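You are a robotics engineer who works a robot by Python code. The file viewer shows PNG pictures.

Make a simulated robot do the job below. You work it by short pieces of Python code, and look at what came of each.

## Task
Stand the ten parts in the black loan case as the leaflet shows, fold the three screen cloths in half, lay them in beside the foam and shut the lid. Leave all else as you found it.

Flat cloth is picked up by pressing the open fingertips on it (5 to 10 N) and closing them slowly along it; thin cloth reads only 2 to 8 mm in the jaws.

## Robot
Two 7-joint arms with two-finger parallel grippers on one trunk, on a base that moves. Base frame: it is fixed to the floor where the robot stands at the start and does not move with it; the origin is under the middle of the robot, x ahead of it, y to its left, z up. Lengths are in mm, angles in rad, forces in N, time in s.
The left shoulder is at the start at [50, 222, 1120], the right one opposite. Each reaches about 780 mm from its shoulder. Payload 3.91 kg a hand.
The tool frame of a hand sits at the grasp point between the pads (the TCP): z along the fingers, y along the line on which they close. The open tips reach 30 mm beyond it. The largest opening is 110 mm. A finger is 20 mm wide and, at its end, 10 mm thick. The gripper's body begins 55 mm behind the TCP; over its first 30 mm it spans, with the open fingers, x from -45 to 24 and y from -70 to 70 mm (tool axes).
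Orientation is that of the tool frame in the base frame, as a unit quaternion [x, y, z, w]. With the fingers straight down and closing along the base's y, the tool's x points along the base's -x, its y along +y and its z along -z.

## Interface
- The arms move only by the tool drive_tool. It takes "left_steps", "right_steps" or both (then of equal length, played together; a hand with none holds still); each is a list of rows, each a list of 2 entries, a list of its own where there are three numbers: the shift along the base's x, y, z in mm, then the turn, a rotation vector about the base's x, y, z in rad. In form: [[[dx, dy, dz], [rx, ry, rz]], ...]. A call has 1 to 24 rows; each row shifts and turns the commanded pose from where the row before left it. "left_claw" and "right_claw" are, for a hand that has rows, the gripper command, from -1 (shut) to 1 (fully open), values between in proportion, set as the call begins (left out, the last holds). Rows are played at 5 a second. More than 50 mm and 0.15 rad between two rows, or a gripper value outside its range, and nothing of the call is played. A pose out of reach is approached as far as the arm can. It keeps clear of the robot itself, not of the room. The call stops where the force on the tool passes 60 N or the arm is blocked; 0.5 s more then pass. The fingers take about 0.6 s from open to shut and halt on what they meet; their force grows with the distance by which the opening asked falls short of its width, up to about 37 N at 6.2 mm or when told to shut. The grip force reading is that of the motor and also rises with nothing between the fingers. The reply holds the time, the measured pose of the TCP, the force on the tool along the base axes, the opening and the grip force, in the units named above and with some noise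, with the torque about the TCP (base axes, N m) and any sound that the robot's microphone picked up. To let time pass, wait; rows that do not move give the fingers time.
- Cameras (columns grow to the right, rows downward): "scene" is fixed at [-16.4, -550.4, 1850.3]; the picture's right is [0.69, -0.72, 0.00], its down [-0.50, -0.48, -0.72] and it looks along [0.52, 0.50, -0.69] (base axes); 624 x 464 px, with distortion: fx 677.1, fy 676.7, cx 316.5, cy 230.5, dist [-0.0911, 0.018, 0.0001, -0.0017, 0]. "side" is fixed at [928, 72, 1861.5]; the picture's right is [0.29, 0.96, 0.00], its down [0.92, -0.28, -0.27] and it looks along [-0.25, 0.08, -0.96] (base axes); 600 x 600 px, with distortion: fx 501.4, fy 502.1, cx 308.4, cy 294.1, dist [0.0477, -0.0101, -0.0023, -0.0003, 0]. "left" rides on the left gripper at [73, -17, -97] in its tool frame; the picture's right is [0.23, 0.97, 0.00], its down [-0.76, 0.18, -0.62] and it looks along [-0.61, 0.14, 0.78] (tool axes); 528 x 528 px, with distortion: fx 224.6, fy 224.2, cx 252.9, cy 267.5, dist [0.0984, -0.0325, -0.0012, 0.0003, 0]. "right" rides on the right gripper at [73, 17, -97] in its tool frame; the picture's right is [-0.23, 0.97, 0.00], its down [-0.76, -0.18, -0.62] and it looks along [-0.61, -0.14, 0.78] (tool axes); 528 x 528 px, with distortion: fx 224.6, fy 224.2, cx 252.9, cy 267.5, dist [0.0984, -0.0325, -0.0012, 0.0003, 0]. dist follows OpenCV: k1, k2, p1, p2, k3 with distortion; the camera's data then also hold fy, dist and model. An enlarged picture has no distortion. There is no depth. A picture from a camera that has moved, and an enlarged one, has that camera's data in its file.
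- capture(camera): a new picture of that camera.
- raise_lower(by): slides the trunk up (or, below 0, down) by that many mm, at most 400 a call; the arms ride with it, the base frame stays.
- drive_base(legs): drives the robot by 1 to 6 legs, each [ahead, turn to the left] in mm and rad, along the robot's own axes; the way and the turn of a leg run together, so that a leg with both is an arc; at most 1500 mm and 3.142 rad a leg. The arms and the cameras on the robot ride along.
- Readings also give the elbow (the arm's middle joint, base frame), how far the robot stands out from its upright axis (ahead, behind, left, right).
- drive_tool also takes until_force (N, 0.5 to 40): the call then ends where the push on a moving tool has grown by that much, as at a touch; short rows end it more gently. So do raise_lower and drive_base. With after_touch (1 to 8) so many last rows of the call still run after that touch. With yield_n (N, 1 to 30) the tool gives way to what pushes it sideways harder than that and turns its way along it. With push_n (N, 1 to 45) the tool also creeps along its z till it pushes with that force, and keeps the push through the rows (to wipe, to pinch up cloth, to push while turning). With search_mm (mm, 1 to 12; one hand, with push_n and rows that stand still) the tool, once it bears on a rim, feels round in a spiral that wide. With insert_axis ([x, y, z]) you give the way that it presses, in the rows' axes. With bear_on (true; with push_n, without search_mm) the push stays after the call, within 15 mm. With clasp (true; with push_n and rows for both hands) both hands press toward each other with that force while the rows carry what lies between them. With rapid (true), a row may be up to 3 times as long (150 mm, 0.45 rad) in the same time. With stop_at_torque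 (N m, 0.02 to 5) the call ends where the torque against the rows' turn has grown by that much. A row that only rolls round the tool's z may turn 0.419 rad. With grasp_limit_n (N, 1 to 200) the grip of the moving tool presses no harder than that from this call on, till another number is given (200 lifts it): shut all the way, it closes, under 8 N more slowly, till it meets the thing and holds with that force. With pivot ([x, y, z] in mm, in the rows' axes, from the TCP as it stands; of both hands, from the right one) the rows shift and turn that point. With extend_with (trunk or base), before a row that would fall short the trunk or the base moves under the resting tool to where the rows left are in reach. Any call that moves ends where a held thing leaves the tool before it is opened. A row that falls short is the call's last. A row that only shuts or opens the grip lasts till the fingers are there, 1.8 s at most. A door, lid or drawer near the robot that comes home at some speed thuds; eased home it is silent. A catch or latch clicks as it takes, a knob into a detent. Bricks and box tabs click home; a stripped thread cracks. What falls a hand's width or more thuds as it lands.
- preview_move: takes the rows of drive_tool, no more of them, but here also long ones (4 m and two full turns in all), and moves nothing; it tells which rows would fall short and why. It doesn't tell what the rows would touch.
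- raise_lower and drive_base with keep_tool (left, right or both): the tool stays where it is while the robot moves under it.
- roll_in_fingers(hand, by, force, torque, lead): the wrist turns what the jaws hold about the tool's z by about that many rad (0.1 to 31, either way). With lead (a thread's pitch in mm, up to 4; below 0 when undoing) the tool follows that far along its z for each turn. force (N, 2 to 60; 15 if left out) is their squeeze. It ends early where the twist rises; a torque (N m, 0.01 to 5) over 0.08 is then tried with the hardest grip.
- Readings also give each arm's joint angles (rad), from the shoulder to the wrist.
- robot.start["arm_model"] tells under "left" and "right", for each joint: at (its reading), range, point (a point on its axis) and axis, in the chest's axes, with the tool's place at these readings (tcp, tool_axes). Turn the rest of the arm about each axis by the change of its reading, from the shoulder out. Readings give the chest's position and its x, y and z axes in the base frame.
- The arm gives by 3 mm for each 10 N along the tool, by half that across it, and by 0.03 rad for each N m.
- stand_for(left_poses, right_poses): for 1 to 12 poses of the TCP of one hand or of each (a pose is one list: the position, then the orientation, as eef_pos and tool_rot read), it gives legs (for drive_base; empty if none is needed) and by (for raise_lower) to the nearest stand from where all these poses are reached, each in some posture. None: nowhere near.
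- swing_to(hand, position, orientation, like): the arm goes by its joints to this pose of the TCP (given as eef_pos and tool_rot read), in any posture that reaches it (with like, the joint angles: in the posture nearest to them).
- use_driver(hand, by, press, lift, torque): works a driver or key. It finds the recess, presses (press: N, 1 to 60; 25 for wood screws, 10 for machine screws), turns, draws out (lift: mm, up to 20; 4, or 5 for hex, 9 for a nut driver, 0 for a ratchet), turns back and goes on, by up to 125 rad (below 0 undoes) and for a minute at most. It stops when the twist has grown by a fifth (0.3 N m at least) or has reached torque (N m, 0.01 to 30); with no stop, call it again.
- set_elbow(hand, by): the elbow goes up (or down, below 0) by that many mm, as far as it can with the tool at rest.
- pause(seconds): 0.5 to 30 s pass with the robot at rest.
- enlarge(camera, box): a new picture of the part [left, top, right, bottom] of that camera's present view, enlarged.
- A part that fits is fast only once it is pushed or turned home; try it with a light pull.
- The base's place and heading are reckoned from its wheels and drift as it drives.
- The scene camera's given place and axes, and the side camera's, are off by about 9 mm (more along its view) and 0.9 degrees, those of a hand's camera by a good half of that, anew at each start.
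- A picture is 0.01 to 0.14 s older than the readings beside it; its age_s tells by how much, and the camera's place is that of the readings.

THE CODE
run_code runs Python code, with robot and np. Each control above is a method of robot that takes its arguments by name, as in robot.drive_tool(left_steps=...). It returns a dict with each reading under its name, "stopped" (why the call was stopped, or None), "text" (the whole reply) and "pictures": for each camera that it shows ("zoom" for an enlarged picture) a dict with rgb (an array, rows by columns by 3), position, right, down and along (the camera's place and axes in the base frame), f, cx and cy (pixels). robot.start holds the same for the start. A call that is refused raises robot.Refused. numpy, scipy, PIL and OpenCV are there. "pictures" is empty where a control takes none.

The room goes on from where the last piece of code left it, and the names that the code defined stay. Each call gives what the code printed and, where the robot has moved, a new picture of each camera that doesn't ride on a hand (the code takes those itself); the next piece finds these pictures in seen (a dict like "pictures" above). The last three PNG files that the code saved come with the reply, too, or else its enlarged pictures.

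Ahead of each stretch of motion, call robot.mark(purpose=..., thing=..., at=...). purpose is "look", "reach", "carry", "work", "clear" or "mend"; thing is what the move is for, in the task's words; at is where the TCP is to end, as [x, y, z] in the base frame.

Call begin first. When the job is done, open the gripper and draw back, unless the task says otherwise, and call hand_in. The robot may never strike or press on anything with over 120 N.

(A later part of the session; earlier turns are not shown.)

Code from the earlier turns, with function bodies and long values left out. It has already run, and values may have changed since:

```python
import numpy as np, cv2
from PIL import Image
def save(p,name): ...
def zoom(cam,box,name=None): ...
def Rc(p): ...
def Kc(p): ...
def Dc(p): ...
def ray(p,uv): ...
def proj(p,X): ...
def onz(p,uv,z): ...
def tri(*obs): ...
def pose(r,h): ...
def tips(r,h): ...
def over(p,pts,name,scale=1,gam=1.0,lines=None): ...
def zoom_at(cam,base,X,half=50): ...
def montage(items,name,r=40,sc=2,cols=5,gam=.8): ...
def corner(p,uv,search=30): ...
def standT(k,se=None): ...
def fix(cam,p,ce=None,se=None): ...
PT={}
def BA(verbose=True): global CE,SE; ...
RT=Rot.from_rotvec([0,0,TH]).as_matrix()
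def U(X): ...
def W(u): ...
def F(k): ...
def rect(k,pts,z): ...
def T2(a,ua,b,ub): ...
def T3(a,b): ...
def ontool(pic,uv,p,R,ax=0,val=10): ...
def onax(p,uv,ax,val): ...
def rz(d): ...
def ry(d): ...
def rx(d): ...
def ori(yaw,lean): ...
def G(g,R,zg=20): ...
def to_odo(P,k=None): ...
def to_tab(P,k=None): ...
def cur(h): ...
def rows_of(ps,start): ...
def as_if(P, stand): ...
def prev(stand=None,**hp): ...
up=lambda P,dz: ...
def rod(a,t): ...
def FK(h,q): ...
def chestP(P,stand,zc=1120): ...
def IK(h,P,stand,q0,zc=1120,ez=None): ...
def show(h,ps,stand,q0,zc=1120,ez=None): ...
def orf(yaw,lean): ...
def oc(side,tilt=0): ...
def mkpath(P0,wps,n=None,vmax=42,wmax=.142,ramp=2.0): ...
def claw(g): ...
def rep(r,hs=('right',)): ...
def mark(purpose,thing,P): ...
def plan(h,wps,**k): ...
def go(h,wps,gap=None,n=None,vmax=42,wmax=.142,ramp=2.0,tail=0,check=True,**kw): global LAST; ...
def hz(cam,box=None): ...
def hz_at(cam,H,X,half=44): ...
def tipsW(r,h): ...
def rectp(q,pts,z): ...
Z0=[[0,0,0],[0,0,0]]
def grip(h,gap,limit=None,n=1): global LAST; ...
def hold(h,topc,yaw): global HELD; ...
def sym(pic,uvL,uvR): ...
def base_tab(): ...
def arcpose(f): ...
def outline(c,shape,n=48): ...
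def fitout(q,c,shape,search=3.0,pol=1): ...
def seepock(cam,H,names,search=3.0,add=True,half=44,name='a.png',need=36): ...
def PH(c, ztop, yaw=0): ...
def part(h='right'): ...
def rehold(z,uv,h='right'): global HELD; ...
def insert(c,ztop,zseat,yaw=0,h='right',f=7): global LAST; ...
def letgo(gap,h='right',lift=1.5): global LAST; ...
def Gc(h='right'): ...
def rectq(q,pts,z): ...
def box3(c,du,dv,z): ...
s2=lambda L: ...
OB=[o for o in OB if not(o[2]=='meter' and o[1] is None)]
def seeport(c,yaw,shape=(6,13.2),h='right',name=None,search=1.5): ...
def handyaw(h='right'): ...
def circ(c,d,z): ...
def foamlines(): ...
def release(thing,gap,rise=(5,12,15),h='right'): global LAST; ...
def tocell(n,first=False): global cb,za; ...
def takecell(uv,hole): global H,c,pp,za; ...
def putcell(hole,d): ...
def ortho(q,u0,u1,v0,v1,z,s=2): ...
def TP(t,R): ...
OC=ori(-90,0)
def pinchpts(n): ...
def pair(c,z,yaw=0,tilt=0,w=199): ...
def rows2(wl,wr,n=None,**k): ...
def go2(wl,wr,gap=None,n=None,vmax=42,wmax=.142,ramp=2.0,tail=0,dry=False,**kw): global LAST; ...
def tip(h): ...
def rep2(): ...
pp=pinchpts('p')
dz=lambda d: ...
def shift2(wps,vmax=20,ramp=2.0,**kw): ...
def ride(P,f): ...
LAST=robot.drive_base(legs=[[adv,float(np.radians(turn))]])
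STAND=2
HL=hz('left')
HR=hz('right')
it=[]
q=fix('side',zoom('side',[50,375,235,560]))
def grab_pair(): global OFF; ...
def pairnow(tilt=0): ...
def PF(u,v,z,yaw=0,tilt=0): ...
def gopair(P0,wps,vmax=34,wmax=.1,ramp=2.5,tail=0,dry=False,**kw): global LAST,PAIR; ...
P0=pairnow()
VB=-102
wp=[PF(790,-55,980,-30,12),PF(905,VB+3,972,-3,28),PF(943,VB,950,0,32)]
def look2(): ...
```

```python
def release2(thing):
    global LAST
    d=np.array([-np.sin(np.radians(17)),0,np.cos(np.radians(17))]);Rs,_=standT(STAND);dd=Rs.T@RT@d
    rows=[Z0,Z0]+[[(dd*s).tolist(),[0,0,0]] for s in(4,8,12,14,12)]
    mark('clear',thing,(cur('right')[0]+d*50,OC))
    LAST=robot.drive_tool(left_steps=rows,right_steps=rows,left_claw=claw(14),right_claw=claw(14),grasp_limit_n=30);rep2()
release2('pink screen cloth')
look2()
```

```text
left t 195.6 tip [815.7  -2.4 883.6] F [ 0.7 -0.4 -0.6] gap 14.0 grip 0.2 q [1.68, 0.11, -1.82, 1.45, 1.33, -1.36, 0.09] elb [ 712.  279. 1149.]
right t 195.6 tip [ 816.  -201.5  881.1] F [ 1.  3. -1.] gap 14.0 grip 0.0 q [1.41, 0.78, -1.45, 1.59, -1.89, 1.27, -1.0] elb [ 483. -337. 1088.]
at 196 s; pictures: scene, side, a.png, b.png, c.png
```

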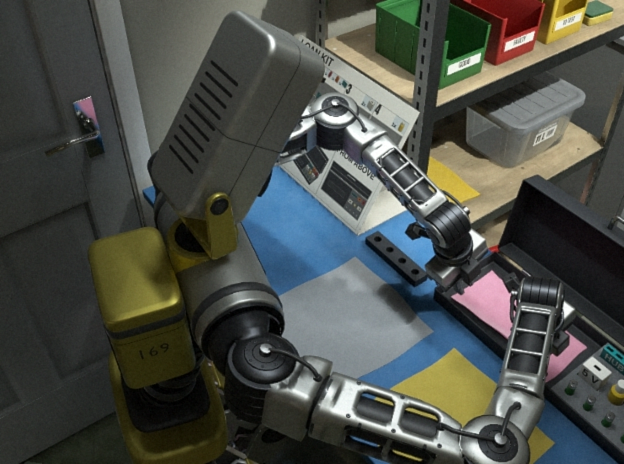

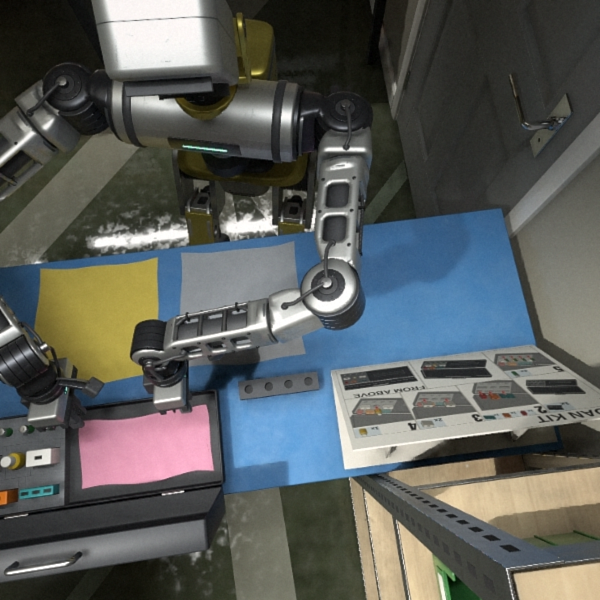

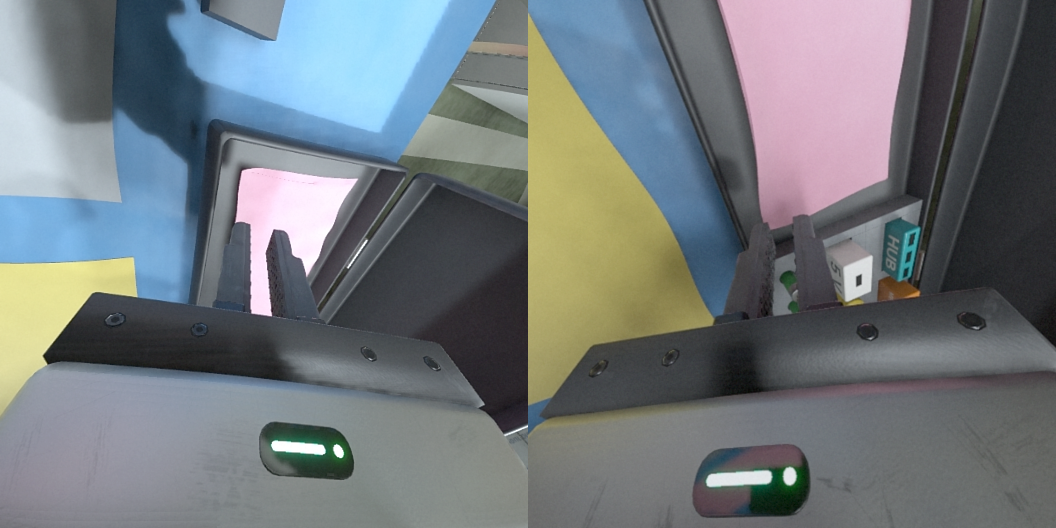

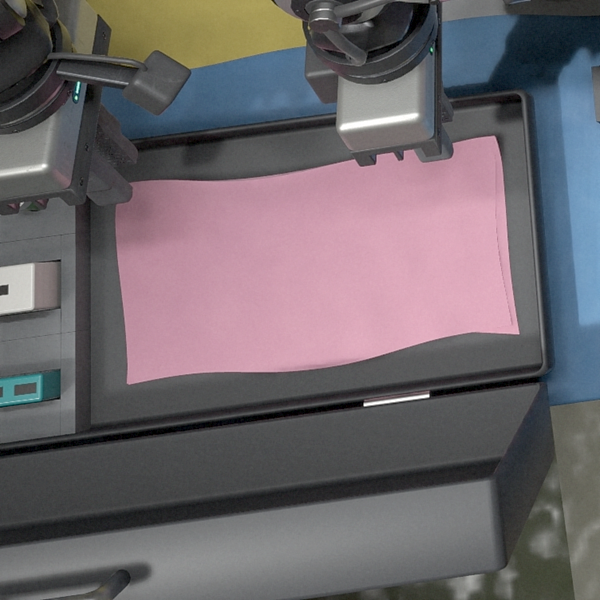

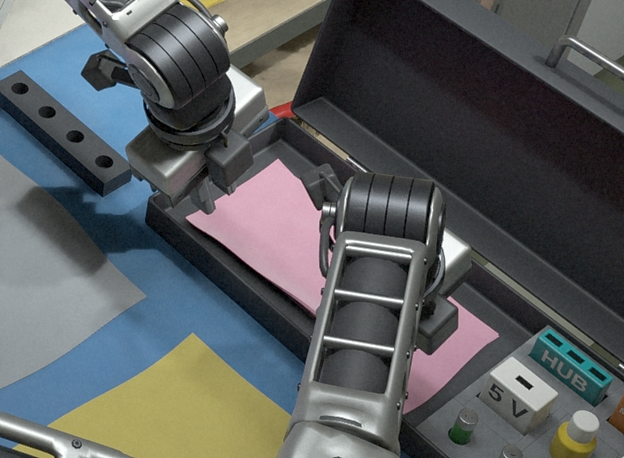

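```python
def tocloth(n,name):
    global pp,BIAS,LAST
    pp=pinchpts(n);w={}
    for h in('left','right'):
        t0=tip(h);e=np.array([*pp[h],830.])
        w[h]=[TP(t0*.55+e*.45+[0,0,38],ry(-11)@OC),TP(t0*.08+e*.92+[0,0,25],ry(-1)@OC),TP(e,OC)]
    mark('reach',name,TP([*pp['right'],821],OC))
    go2(w['left'],w['right'],gap=50,vmax=34,tail=0)
    BIAS={h:LAST[h+'_ft_force'][2] for h in w}
def press():
    global LAST
    a={}
    for h in('left','right'):
        P=TP([*pp[h],818.0],OC);a[h+'_steps']=plan(h,[TP([*pp[h],823],OC),P],n=3,ramp=.5)+[Z0]*2
    LAST=robot.drive_tool(**a);rep2();print({h:round(LAST[h+'_ft_force'][2]-BIAS[h],1) for h in BIAS})
tocloth('g','grey screen cloth')
HL=hz('left');HR=hz('right');bad=0
for h,Hh,ns in(('left',HL,('g2','g3')),('right',HR,('g1','g4'))):
    for n in ns:
        z=hz_at(h,Hh,PT[n]);c=corner(z,proj(fix(h,z),PT[n]),40);d=U(onz(fix(h,z),c,PT[n][2]))-U(PT[n]);print(h,n,d);bad=max(bad,np.abs(d).max())
if bad<4: press()
```

```text
left t 198.4 tip [614.7 207.5 828.7] F [ 0.7 -2.2  1.6] gap 50.0 grip 0.0 q [1.59, 0.79, -1.93, 2.41, 1.32, -1.34, 0.32] elb [ 685.  477. 1121.]
right t 198.4 tip [610.6   8.5 830.4] F [-0.1  1.6  3.2] gap 50.0 grip 0.0 q [1.31, 0.48, -1.59, 2.11, -1.83, 1.57, -0.18] elb [ 542. -272. 1055.]
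left g2 [ 0.8 -0.1  0. ]
left g3 [ 0.1 -0.2  0. ]
right g1 [-0.7 -1.2  0. ]
right g4 [-0.3 -1.2  0. ]
left t 199.5 tip [616.  206.7 821.2] F [1.4 0.7 9.1] gap 50.0 grip 0.1 q [1.57, 0.79, -1.94, 2.4, 1.29, -1.32, 0.32] elb [ 685.  477. 1117.]
right t 199.5 tip [611.3   7.8 820.9] F [-1.   2.1 10.4] gap 50.0 grip 0.0 q [1.3, 0.48, -1.6, 2.1, -1.86, 1.56, -0.19] elb [ 541. -272. 1050.]
{'left': 7.5, 'right': 7.2}
at 200 s; pictures: scene, side, 477_zoom.png, 478_zoom.png, 479_zoom.png
```

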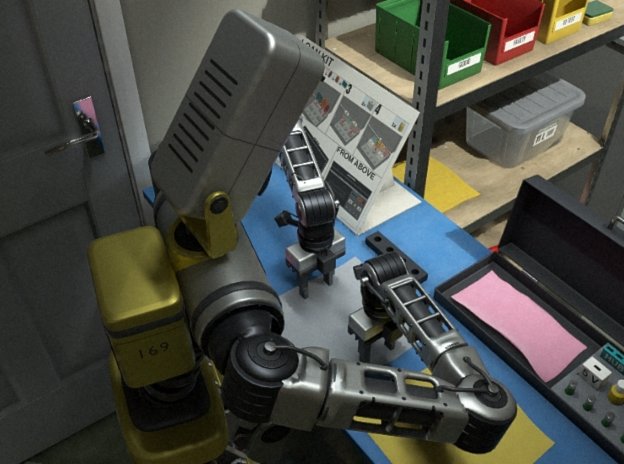

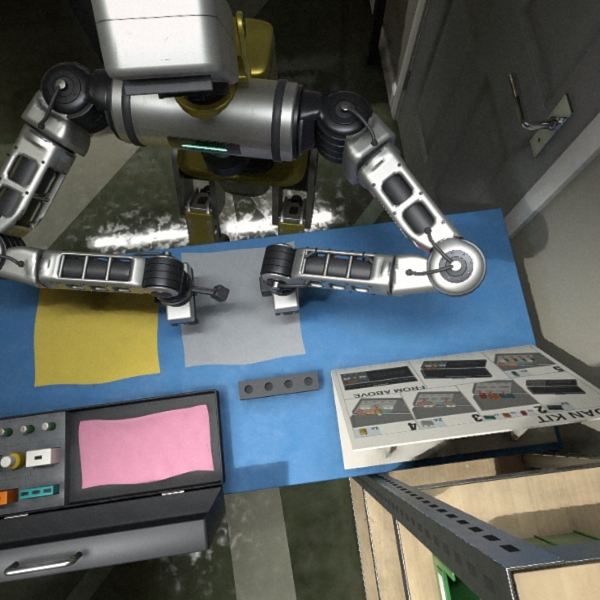

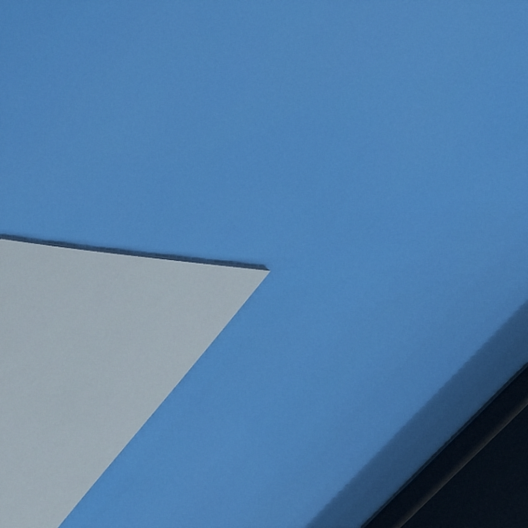

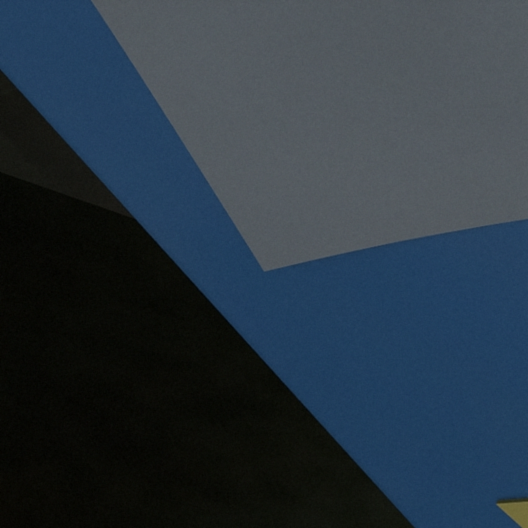

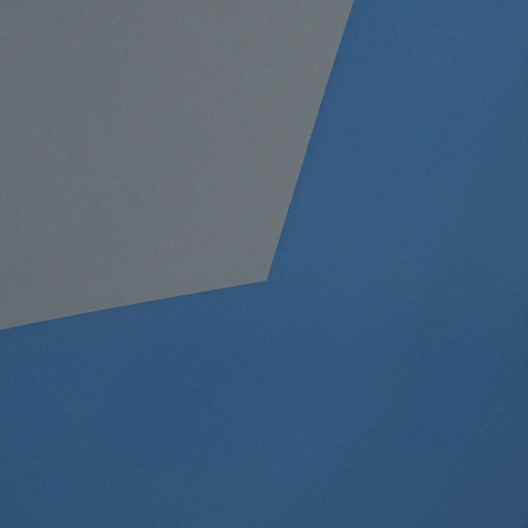

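```python
def pinch(name):
    global LAST
    mark('work',name,TP([*pp['right'],821],OC))
    LAST=robot.drive_tool(left_steps=[Z0]*3,right_steps=[Z0]*3,left_claw=-1,right_claw=-1,push_n=10.5,grasp_limit_n=7.5);rep2()
    a=hz('right',[130,130,390,330]);b_=hz('left',[130,130,390,330]);Image.fromarray((255*(np.hstack([b_['rgb'],a['rgb']])/255.)**.7).astype(np.uint8)).save('a.png')
pinch('grey screen cloth')
z=zoom('side',[150,220,320,390],'b.png')
```

```text
left t 204.3 tip [614.7 206.2 821.2] F [-0.1 -2.8  8.6] gap 2.0 grip 12.7 q [1.56, 0.79, -1.94, 2.4, 1.29, -1.32, 0.32] elb [ 685.  477. 1116.]
right t 204.3 tip [610.8   8.3 820.9] F [-2.7  1.5 11.8] gap 2.0 grip 17.4 q [1.3, 0.47, -1.6, 2.1, -1.86, 1.56, -0.18] elb [ 542. -271. 1050.]
at 204 s; pictures: scene, side, a.png, b.png
```

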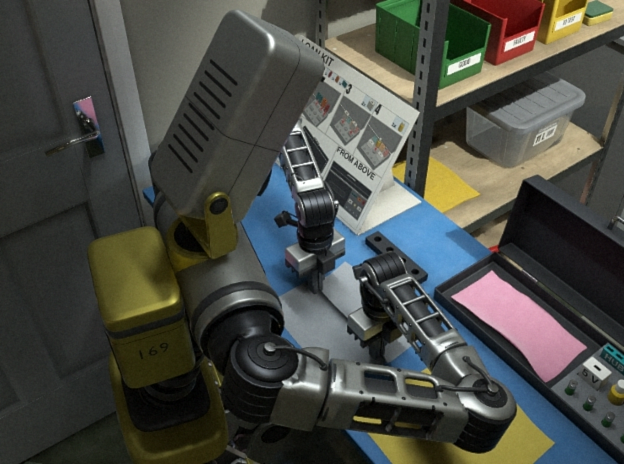

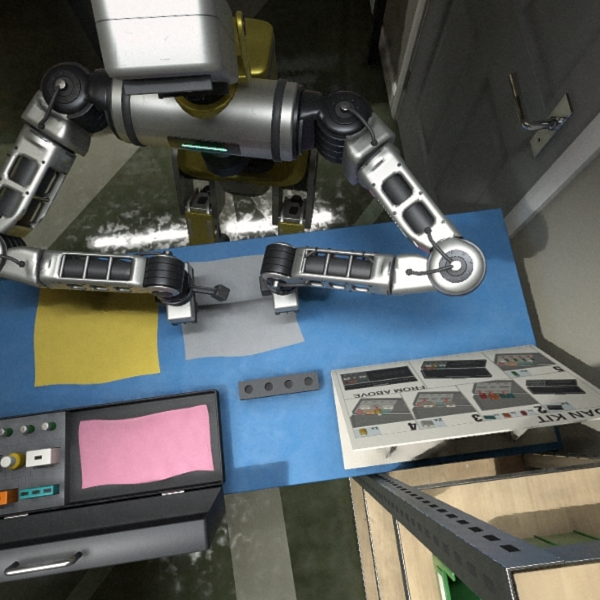

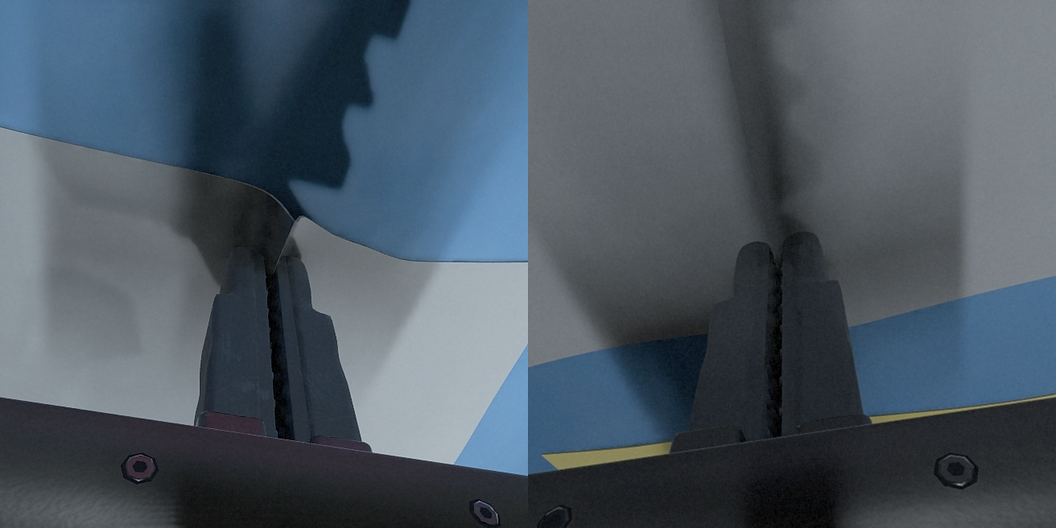

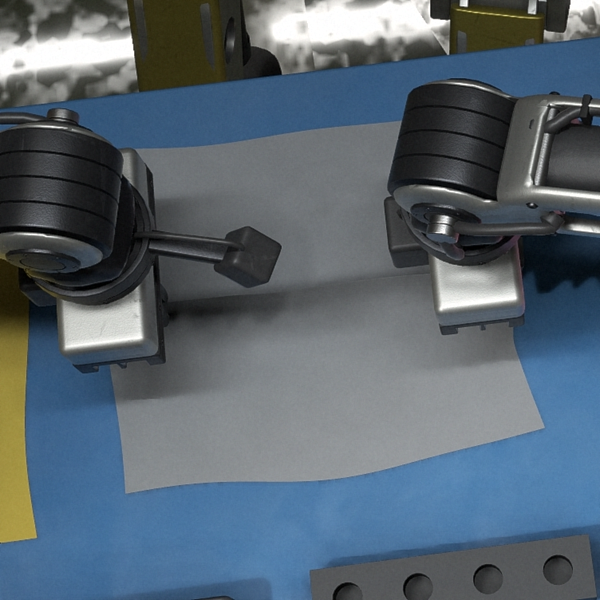

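```python
grab_pair();P0=pairnow();c0=P0[0];y0=np.degrees(np.arctan2(P0[1][1,0],P0[1][0,0]));print(c0,y0)
wl_=[PF(c0[0]+2,c0[1],900,y0),PF(c0[0]+12,c0[1]-4,962,y0)]
wc=[PF(700,c0[1]-55,984,y0,7),PF(815,-45,984,0,19),PF(908,VB+4,975,0,29),PF(943,VB,954,0,32)]
gopair(P0,wl_+wc,dry=True,vmax=40)
mark('work','grey screen cloth',TP([c0[0]+12,c0[1]-104,962],OC))
gopair(P0,wl_,vmax=18,ramp=2,left_claw=-1,right_claw=-1,grasp_limit_n=18)
assert min(LAST['left_finger_gap'],LAST['right_finger_gap'])>1
mark('carry','grey screen cloth',TP([943,VB-100,954],OC))
gopair(PAIR,wc,vmax=28,ramp=3,tail=1)
look2()
```

```text
[612.7 107.3 821.1] -1.1273986079661569
16 every row is in reach
left t 206.7 tip [627.3 202.7 958.7] F [-0.7 -0.6 -0.6] gap 2.0 grip 18.9 q [1.88, 0.83, -1.65, 2.39, 1.82, -1.52, 0.22] elb [ 669.  489. 1188.]
right t 206.7 tip [623.1   4.2 958.6] F [-2.2  1.5 -0.5] gap 2.0 grip 17.4 q [1.6, 0.46, -1.4, 2.08, -1.46, 1.71, -0.18] elb [ 552. -272. 1136.]
left t 210.8 tip [942.6  -3.5 954.4] F [-0.5 -1.2  1.6] gap 2.0 grip 18.9 q [1.74, 0.03, -1.83, 1.02, 1.31, -1.27, -0.24] elb [ 704.  257. 1170.]
right t 210.8 tip [ 942.7 -201.2  953.4] F [-1.6  3.   1.8] gap 2.0 grip 16.8 q [1.5, 0.48, -1.38, 1.07, -1.89, 1.16, -1.23] elb [ 549. -276. 1109.]
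at 211 s; pictures: scene, side, a.png, b.png, c.png
```

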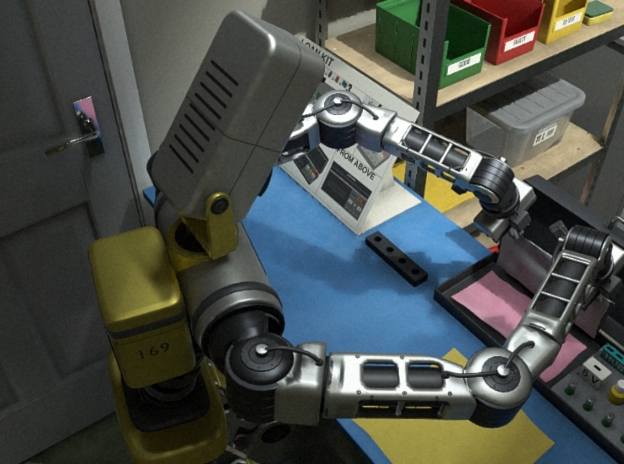

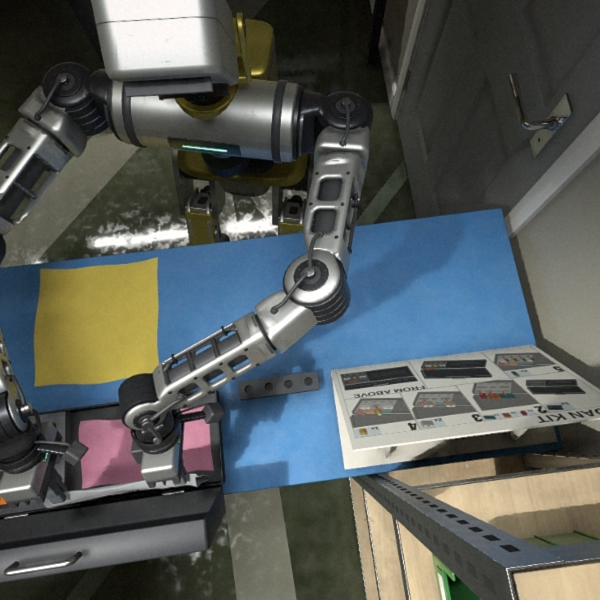

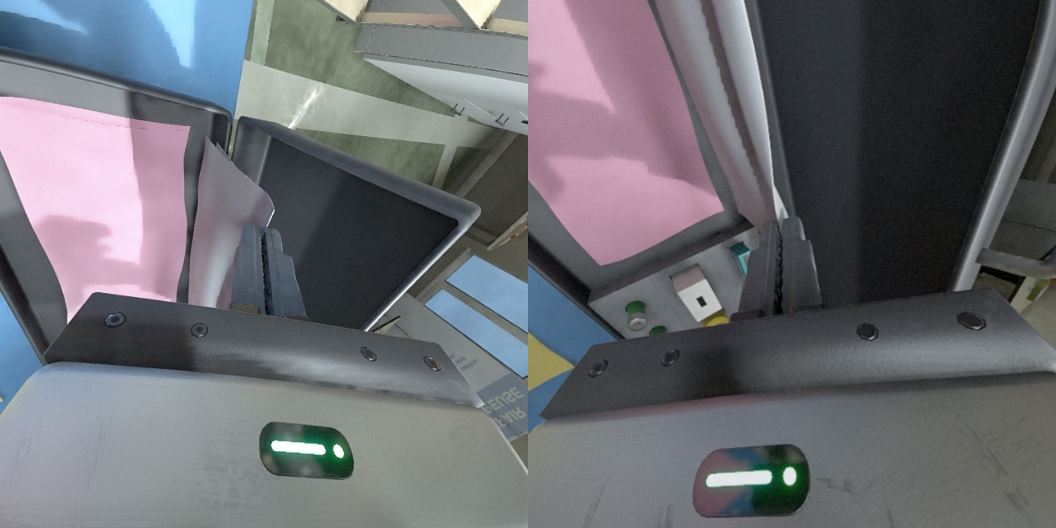

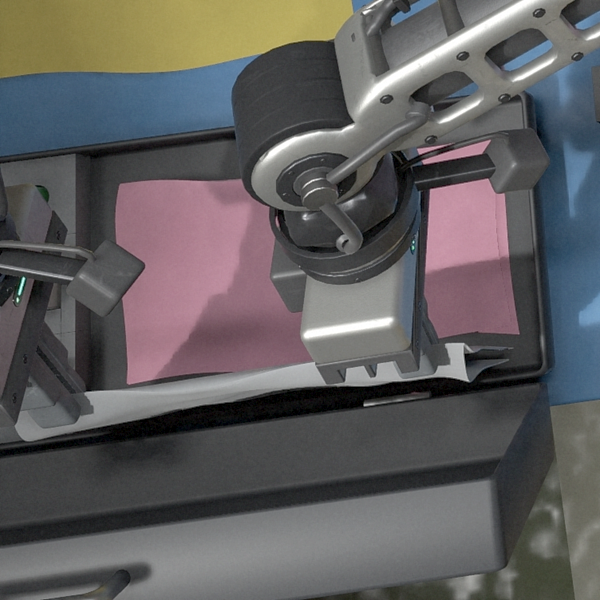

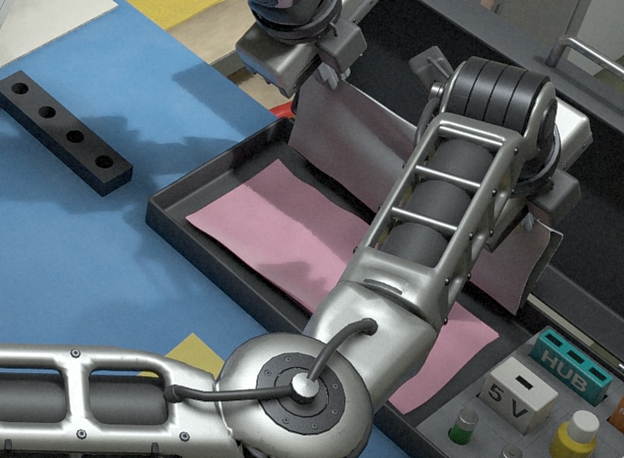

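```python
mark('carry','grey screen cloth',TP([832,VB-100,837],OC))
gopair(PAIR,[PF(936,VB,943,0,32),PF(917,VB,926,0,31),PF(872,VB,881,0,26),PF(832,VB,837,0,21)],vmax=13,ramp=2,tail=1)
look2()
```

```text
left t 214.8 tip [831.5  -2.5 836.7] F [ 0.9 -1.4  2.6] gap 2.0 grip 19.3 q [1.59, 0.08, -1.88, 1.35, 1.27, -1.27, 0.05] elb [ 712.  271. 1124.]
right t 214.8 tip [ 832.4 -201.2  836.9] F [-0.4  1.1  1.2] gap 2.0 grip 16.9 q [1.34, 0.72, -1.49, 1.48, -1.94, 1.17, -1.02] elb [ 494. -325. 1071.]
at 215 s; pictures: scene, side, a.png, b.png, c.png
```

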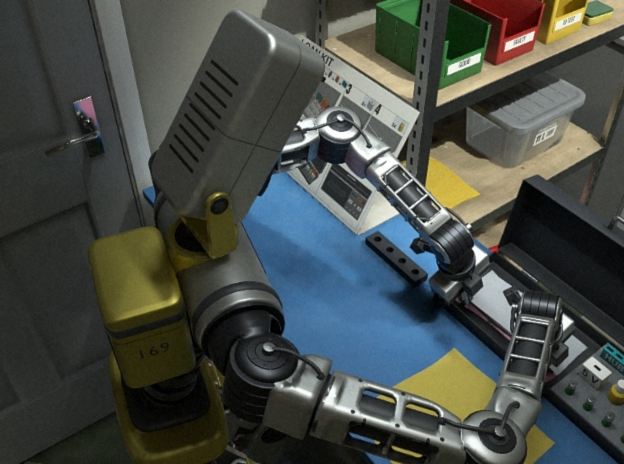

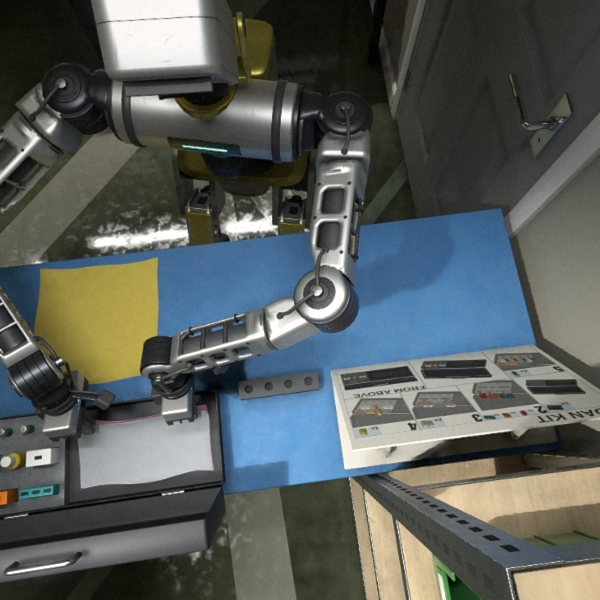

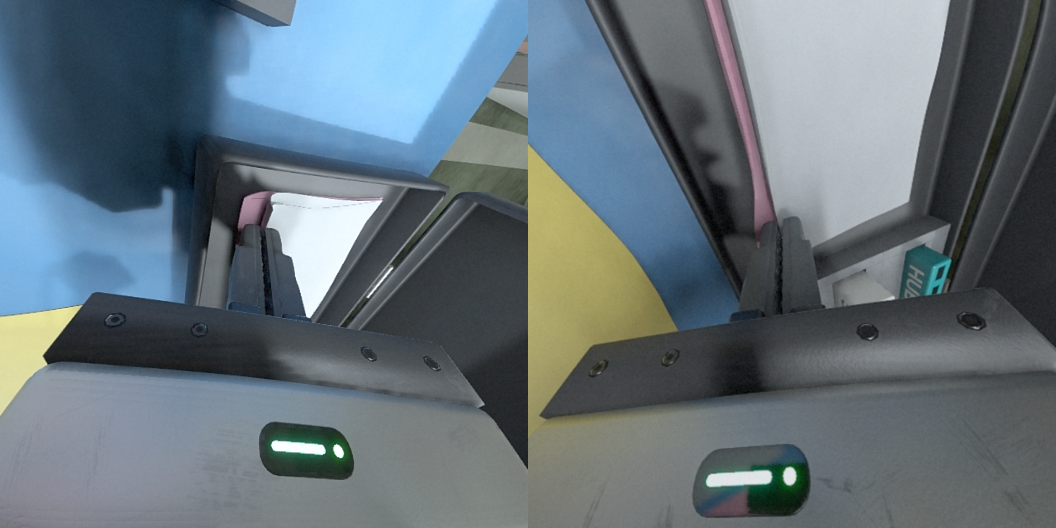

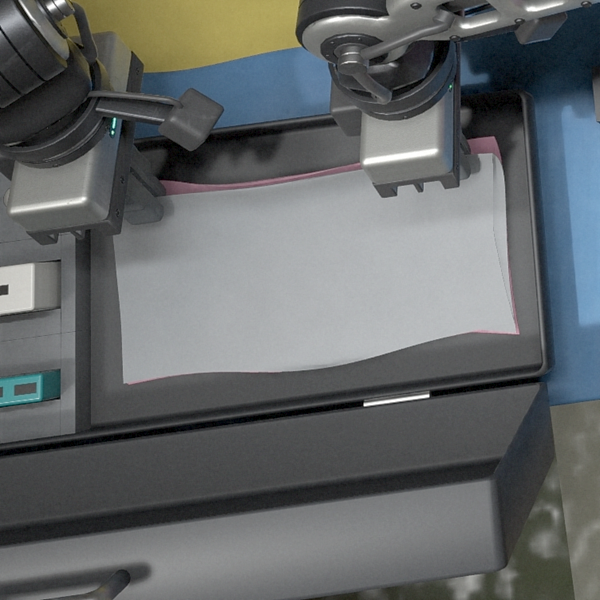

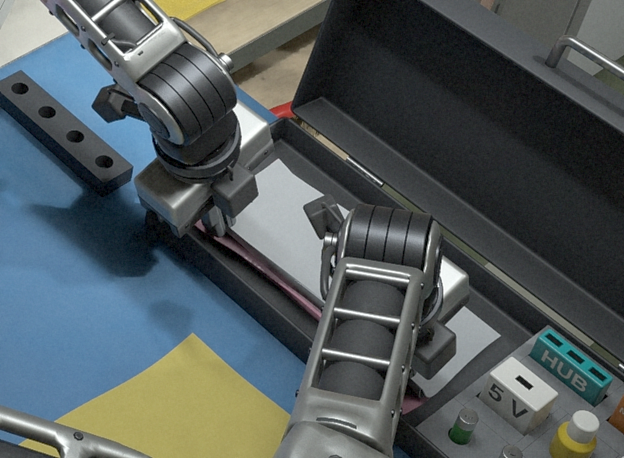

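```python
release2('grey screen cloth')
tocloth('y','yellow screen cloth')
HL=hz('left');HR=hz('right');bad=0
for h,Hh,ns in(('left',HL,('y2','y3')),('right',HR,('y1','y4'))):
    for n in ns:
        z=hz_at(h,Hh,PT[n]);c=corner(z,proj(fix(h,z),PT[n]),40);d=U(onz(fix(h,z),c,PT[n][2]))-U(PT[n]);print(h,n,d);bad=max(bad,np.abs(d).max())
if bad<4: press()
z=zoom('side',[40,360,240,560]);over(z,None,'b.png',gam=.7)
```

```text
left t 216.9 tip [817.   -2.7 884.5] F [ 0.1 -1.4 -0.9] gap 14.0 grip 0.1 q [1.69, 0.1, -1.84, 1.44, 1.34, -1.35, 0.08] elb [ 712.  277. 1153.]
right t 216.9 tip [ 817.3 -200.9  885.3] F [-0.1  1.5  0. ] gap 14.0 grip 0.0 q [1.41, 0.78, -1.46, 1.59, -1.89, 1.27, -1.0] elb [ 484. -336. 1091.]
left t 219.4 tip [614.7 -92.6 830.5] F [ 0.9 -2.1  0.3] gap 50.0 grip 0.2 q [1.52, -0.23, -1.76, 1.38, 1.55, -1.38, 0.3] elb [ 677.  185. 1105.]
right t 219.4 tip [ 610.4 -291.   829.5] F [-0.7  3.   2.6] gap 50.0 grip 0.1 q [1.29, 1.28, -1.5, 1.94, -1.72, 1.42, -1.15] elb [ 343. -390. 1096.]
left y2 [ 1.7 -0.3  0. ]
left y3 [ 1.  -0.3  0. ]
right y1 [-0.2 -1.2  0. ]
right y4 [ 0.2 -1.6  0. ]
left t 220.5 tip [614.7 -92.3 821.1] F [ 0.5 -0.4 10.1] gap 50.0 grip 0.1 q [1.5, -0.23, -1.78, 1.37, 1.54, -1.37, 0.28] elb [ 675.  184. 1099.]
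right t 220.5 tip [ 611.3 -291.5  820.9] F [-0.9  2.6  7.9] gap 50.0 grip 0.1 q [1.27, 1.27, -1.5, 1.92, -1.73, 1.4, -1.16] elb [ 346. -389. 1093.]
{'left': 9.8, 'right': 5.3}
at 221 s; pictures: scene, side, b.png
```

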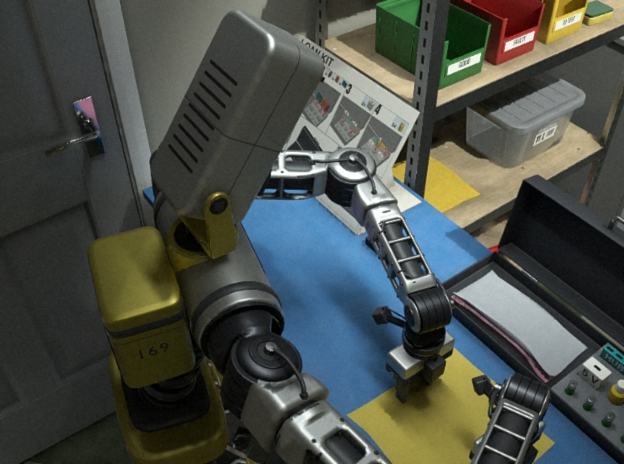

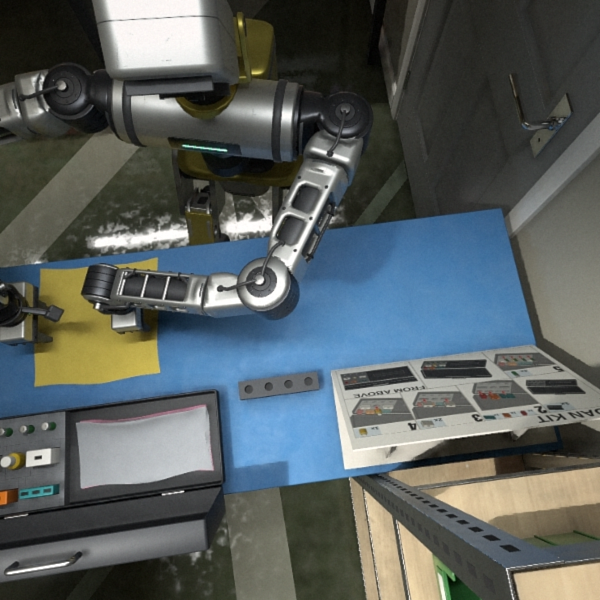

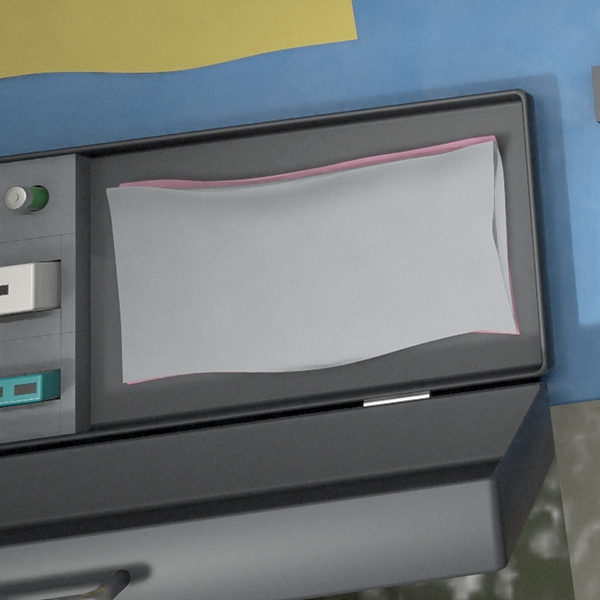

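```python
mark('work','yellow screen cloth',TP([*pp['right'],821],OC))
LAST=robot.drive_tool(right_steps=[dz(-.9)]);rep2()
pinch('yellow screen cloth')
zs=zoom('scene',[435,255,540,335]);over(zs,None,'b.png',gam=.7);zt_=zoom('side',[145,390,245,490]);over(zt_,None,'c.png',gam=.7)
```

```text
left t 220.9 tip [614.7 -92.2 821.2] F [ 0.8 -0.9  8.8] gap 50.0 grip 0.5 q [1.5, -0.23, -1.78, 1.37, 1.54, -1.37, 0.28] elb [ 675.  184. 1099.]
right t 220.9 tip [ 611.3 -291.5  820.9] F [-2.3  2.7 11.2] gap 50.0 grip 0.3 q [1.27, 1.27, -1.5, 1.92, -1.73, 1.4, -1.16] elb [ 346. -389. 1093.]
left t 225.8 tip [615.4 -92.4 821.1] F [ 2.8 -2.3 10.4] gap 2.2 grip 8.7 q [1.49, -0.23, -1.77, 1.37, 1.53, -1.37, 0.28] elb [ 675.  184. 1098.]
right t 225.8 tip [ 611.4 -291.5  820.9] F [-2.   1.6 10.5] gap 2.2 grip 8.1 q [1.27, 1.27, -1.5, 1.92, -1.73, 1.4, -1.15] elb [ 347. -389. 1093.]
at 226 s; pictures: scene, side, a.png, b.png, c.png
```

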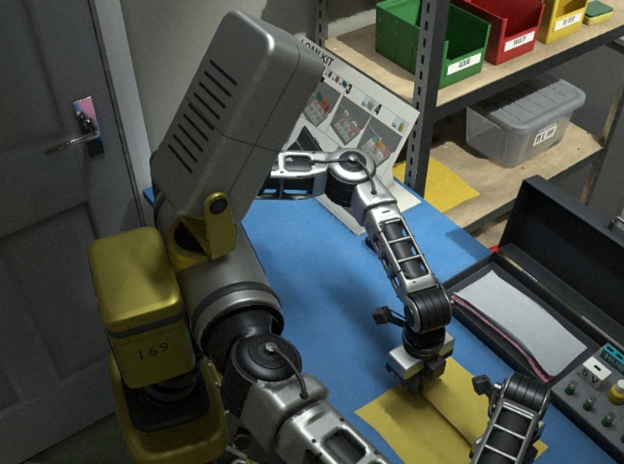

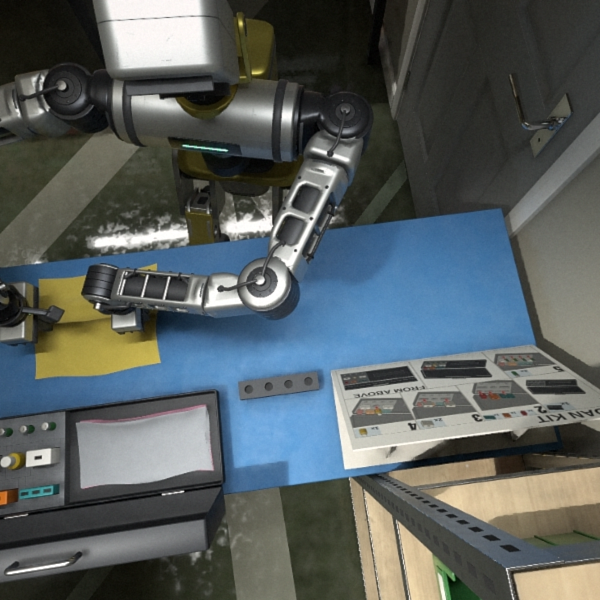

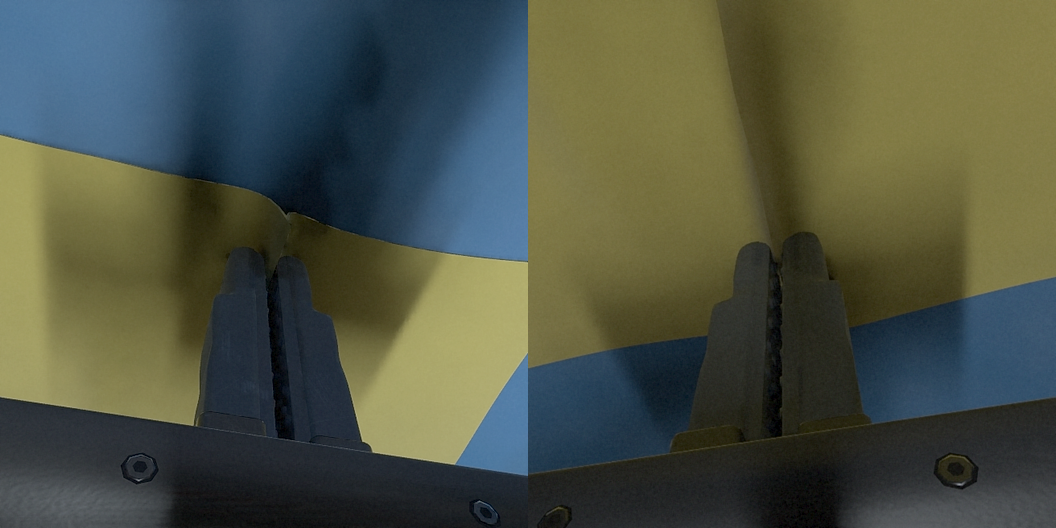

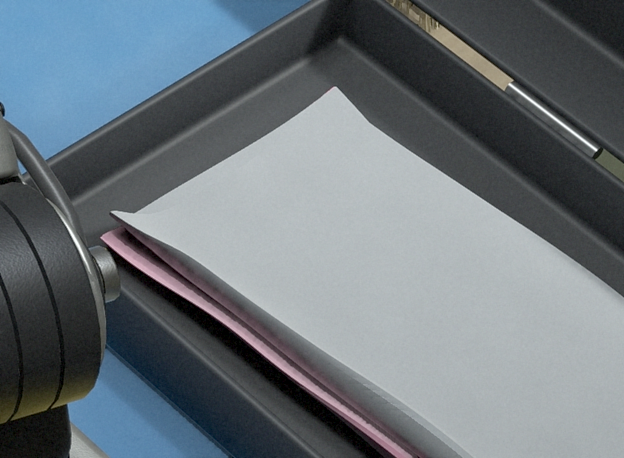

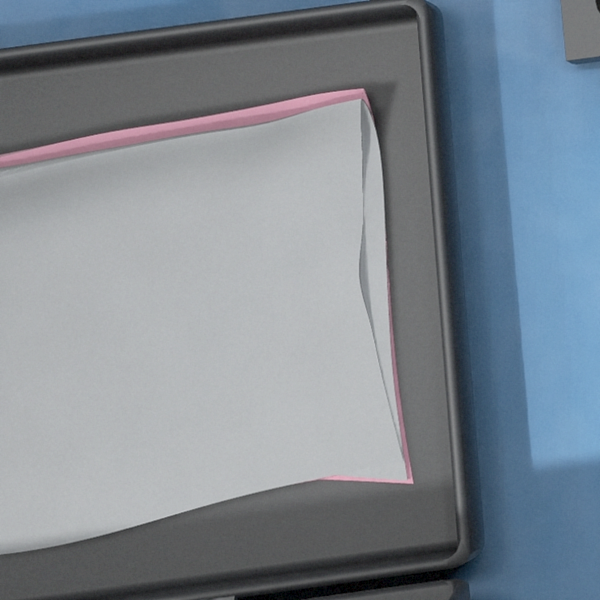

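```python
for a,b_ in(((110,212),(361,99)),((101,237),(364,89)),((335,87),(409,479))):
    X,e=tri((fix('scene',zs),a),(fix('side',zt_),b_));print(U(X),e)
grab_pair();P0=pairnow();c0=P0[0];y0=np.degrees(np.arctan2(P0[1][1,0],P0[1][0,0]));print(c0,y0)
wl_=[PF(c0[0]+2,c0[1],900,y0),PF(c0[0]+12,c0[1]+4,962,y0)]
wc=[PF(700,-140,990,y0,7),PF(800,VB-3,992,0,18),PF(905,VB+1,980,0,29),PF(941,VB+1,958,0,32)]
gopair(P0,wl_+wc,dry=True,vmax=40)
mark('work','yellow screen cloth',TP([c0[0]+12,c0[1]-96,962],OC))
gopair(P0,wl_,vmax=18,ramp=2,left_claw=-1,right_claw=-1,grasp_limit_n=18)
assert min(LAST['left_finger_gap'],LAST['right_finger_gap'])>1
mark('carry','yellow screen cloth',TP([941,VB-100,958],OC))
gopair(PAIR,wc,vmax=27,ramp=3,tail=1)
look2()
```

```text
[819.5  23.5 838.7] [0.1, 0.1]
[815.7  22.7 828.8] [0.1, 0.1]
[940.   27.1 823.7] [0.1, 0.1]
[ 613.4 -191.9  821. ] -1.1591983876467395
15 every row is in reach
left t 228.3 tip [626.6 -88.5 958. ] F [ 1.2 -2.1 -1.5] gap 2.0 grip 18.1 q [1.72, -0.19, -1.54, 1.38, 1.72, -1.6, 0.24] elb [ 679.  195. 1167.]
right t 228.3 tip [ 622.7 -287.4  957.3] F [-1.3  2.9  0.3] gap 2.0 grip 18.6 q [1.5, 1.24, -1.31, 1.92, -1.52, 1.76, -1.14] elb [ 358. -389. 1120.]
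left t 232.0 tip [941.4  -1.9 957.7] F [ 0.  -1.   1.5] gap 2.0 grip 17.9 q [1.71, 0.05, -1.74, 1.05, 1.23, -1.32, -0.24] elb [ 707.  262. 1161.]
right t 232.0 tip [ 941.1 -201.4  956.9] F [-1.6  2.1  1.9] gap 2.0 grip 19.0 q [1.49, 0.48, -1.33, 1.07, -1.92, 1.19, -1.24] elb [ 549. -275. 1107.]
at 233 s; pictures: scene, side, a.png, b.png, c.png
```

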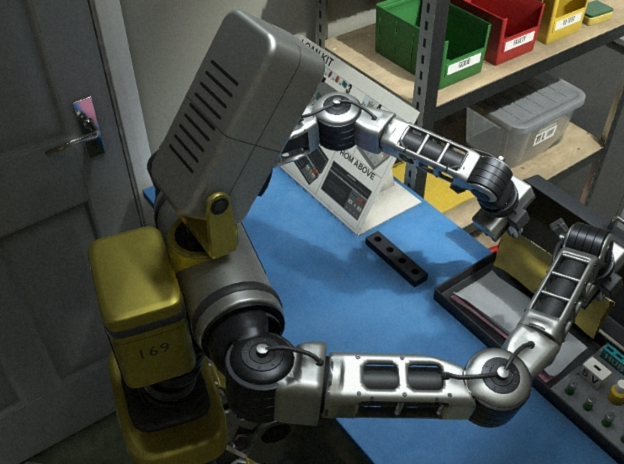

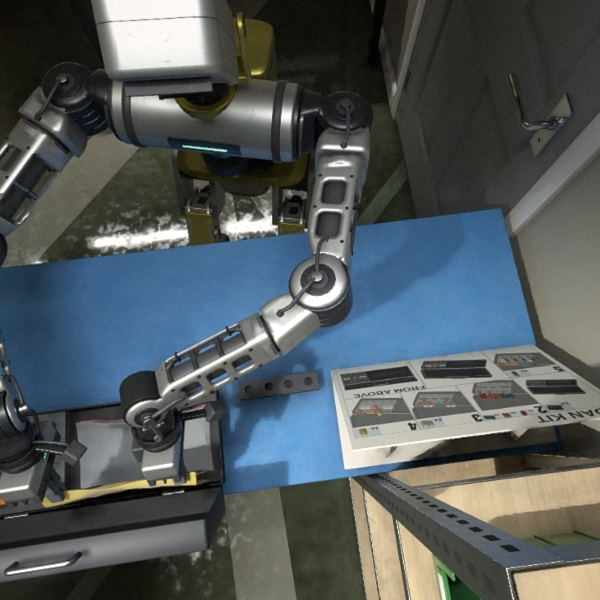

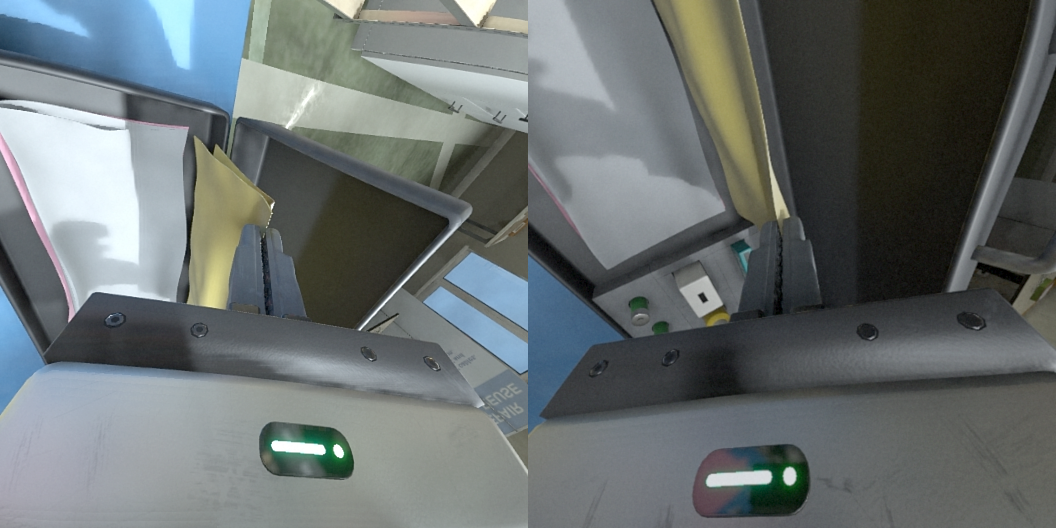

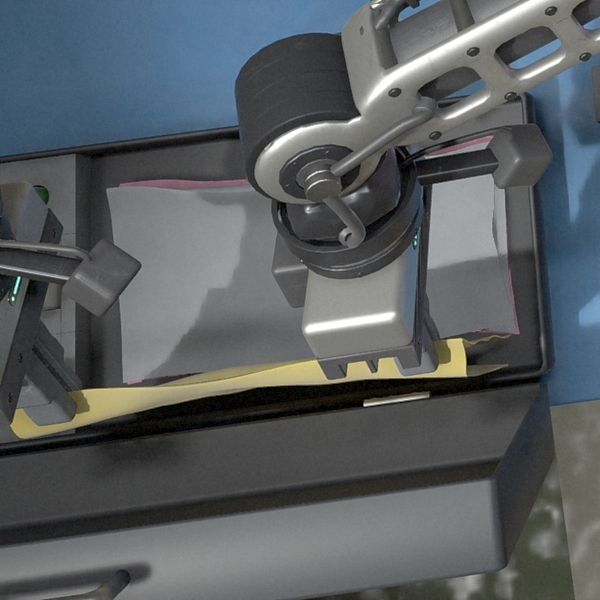

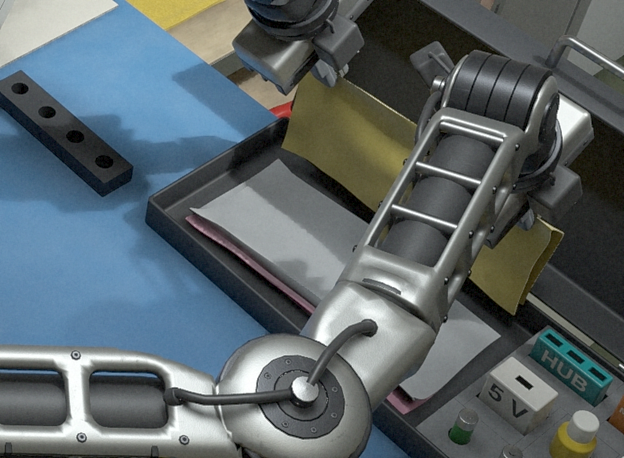

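```python
mark('carry','yellow screen cloth',TP([831,VB-100,842],OC))
gopair(PAIR,[PF(937,VB+1,945,0,32),PF(917,VB+1,928,0,31),PF(871,VB+1,884,0,26),PF(831,VB+1,842,0,21)],vmax=13,ramp=2,tail=1)
look2()
```

```text
left t 236.1 tip [831.   -1.4 842.2] F [ 0.9 -1.4  2.3] gap 2.0 grip 18.3 q [1.56, 0.1, -1.82, 1.36, 1.24, -1.31, 0.04] elb [ 713.  276. 1117.]
right t 236.1 tip [ 831.2 -200.2  842. ] F [0.2 1.7 3.1] gap 2.0 grip 18.8 q [1.3, 0.72, -1.42, 1.49, -1.97, 1.21, -1.03] elb [ 492. -324. 1064.]
at 236 s; pictures: scene, side, a.png, b.png, c.png
```

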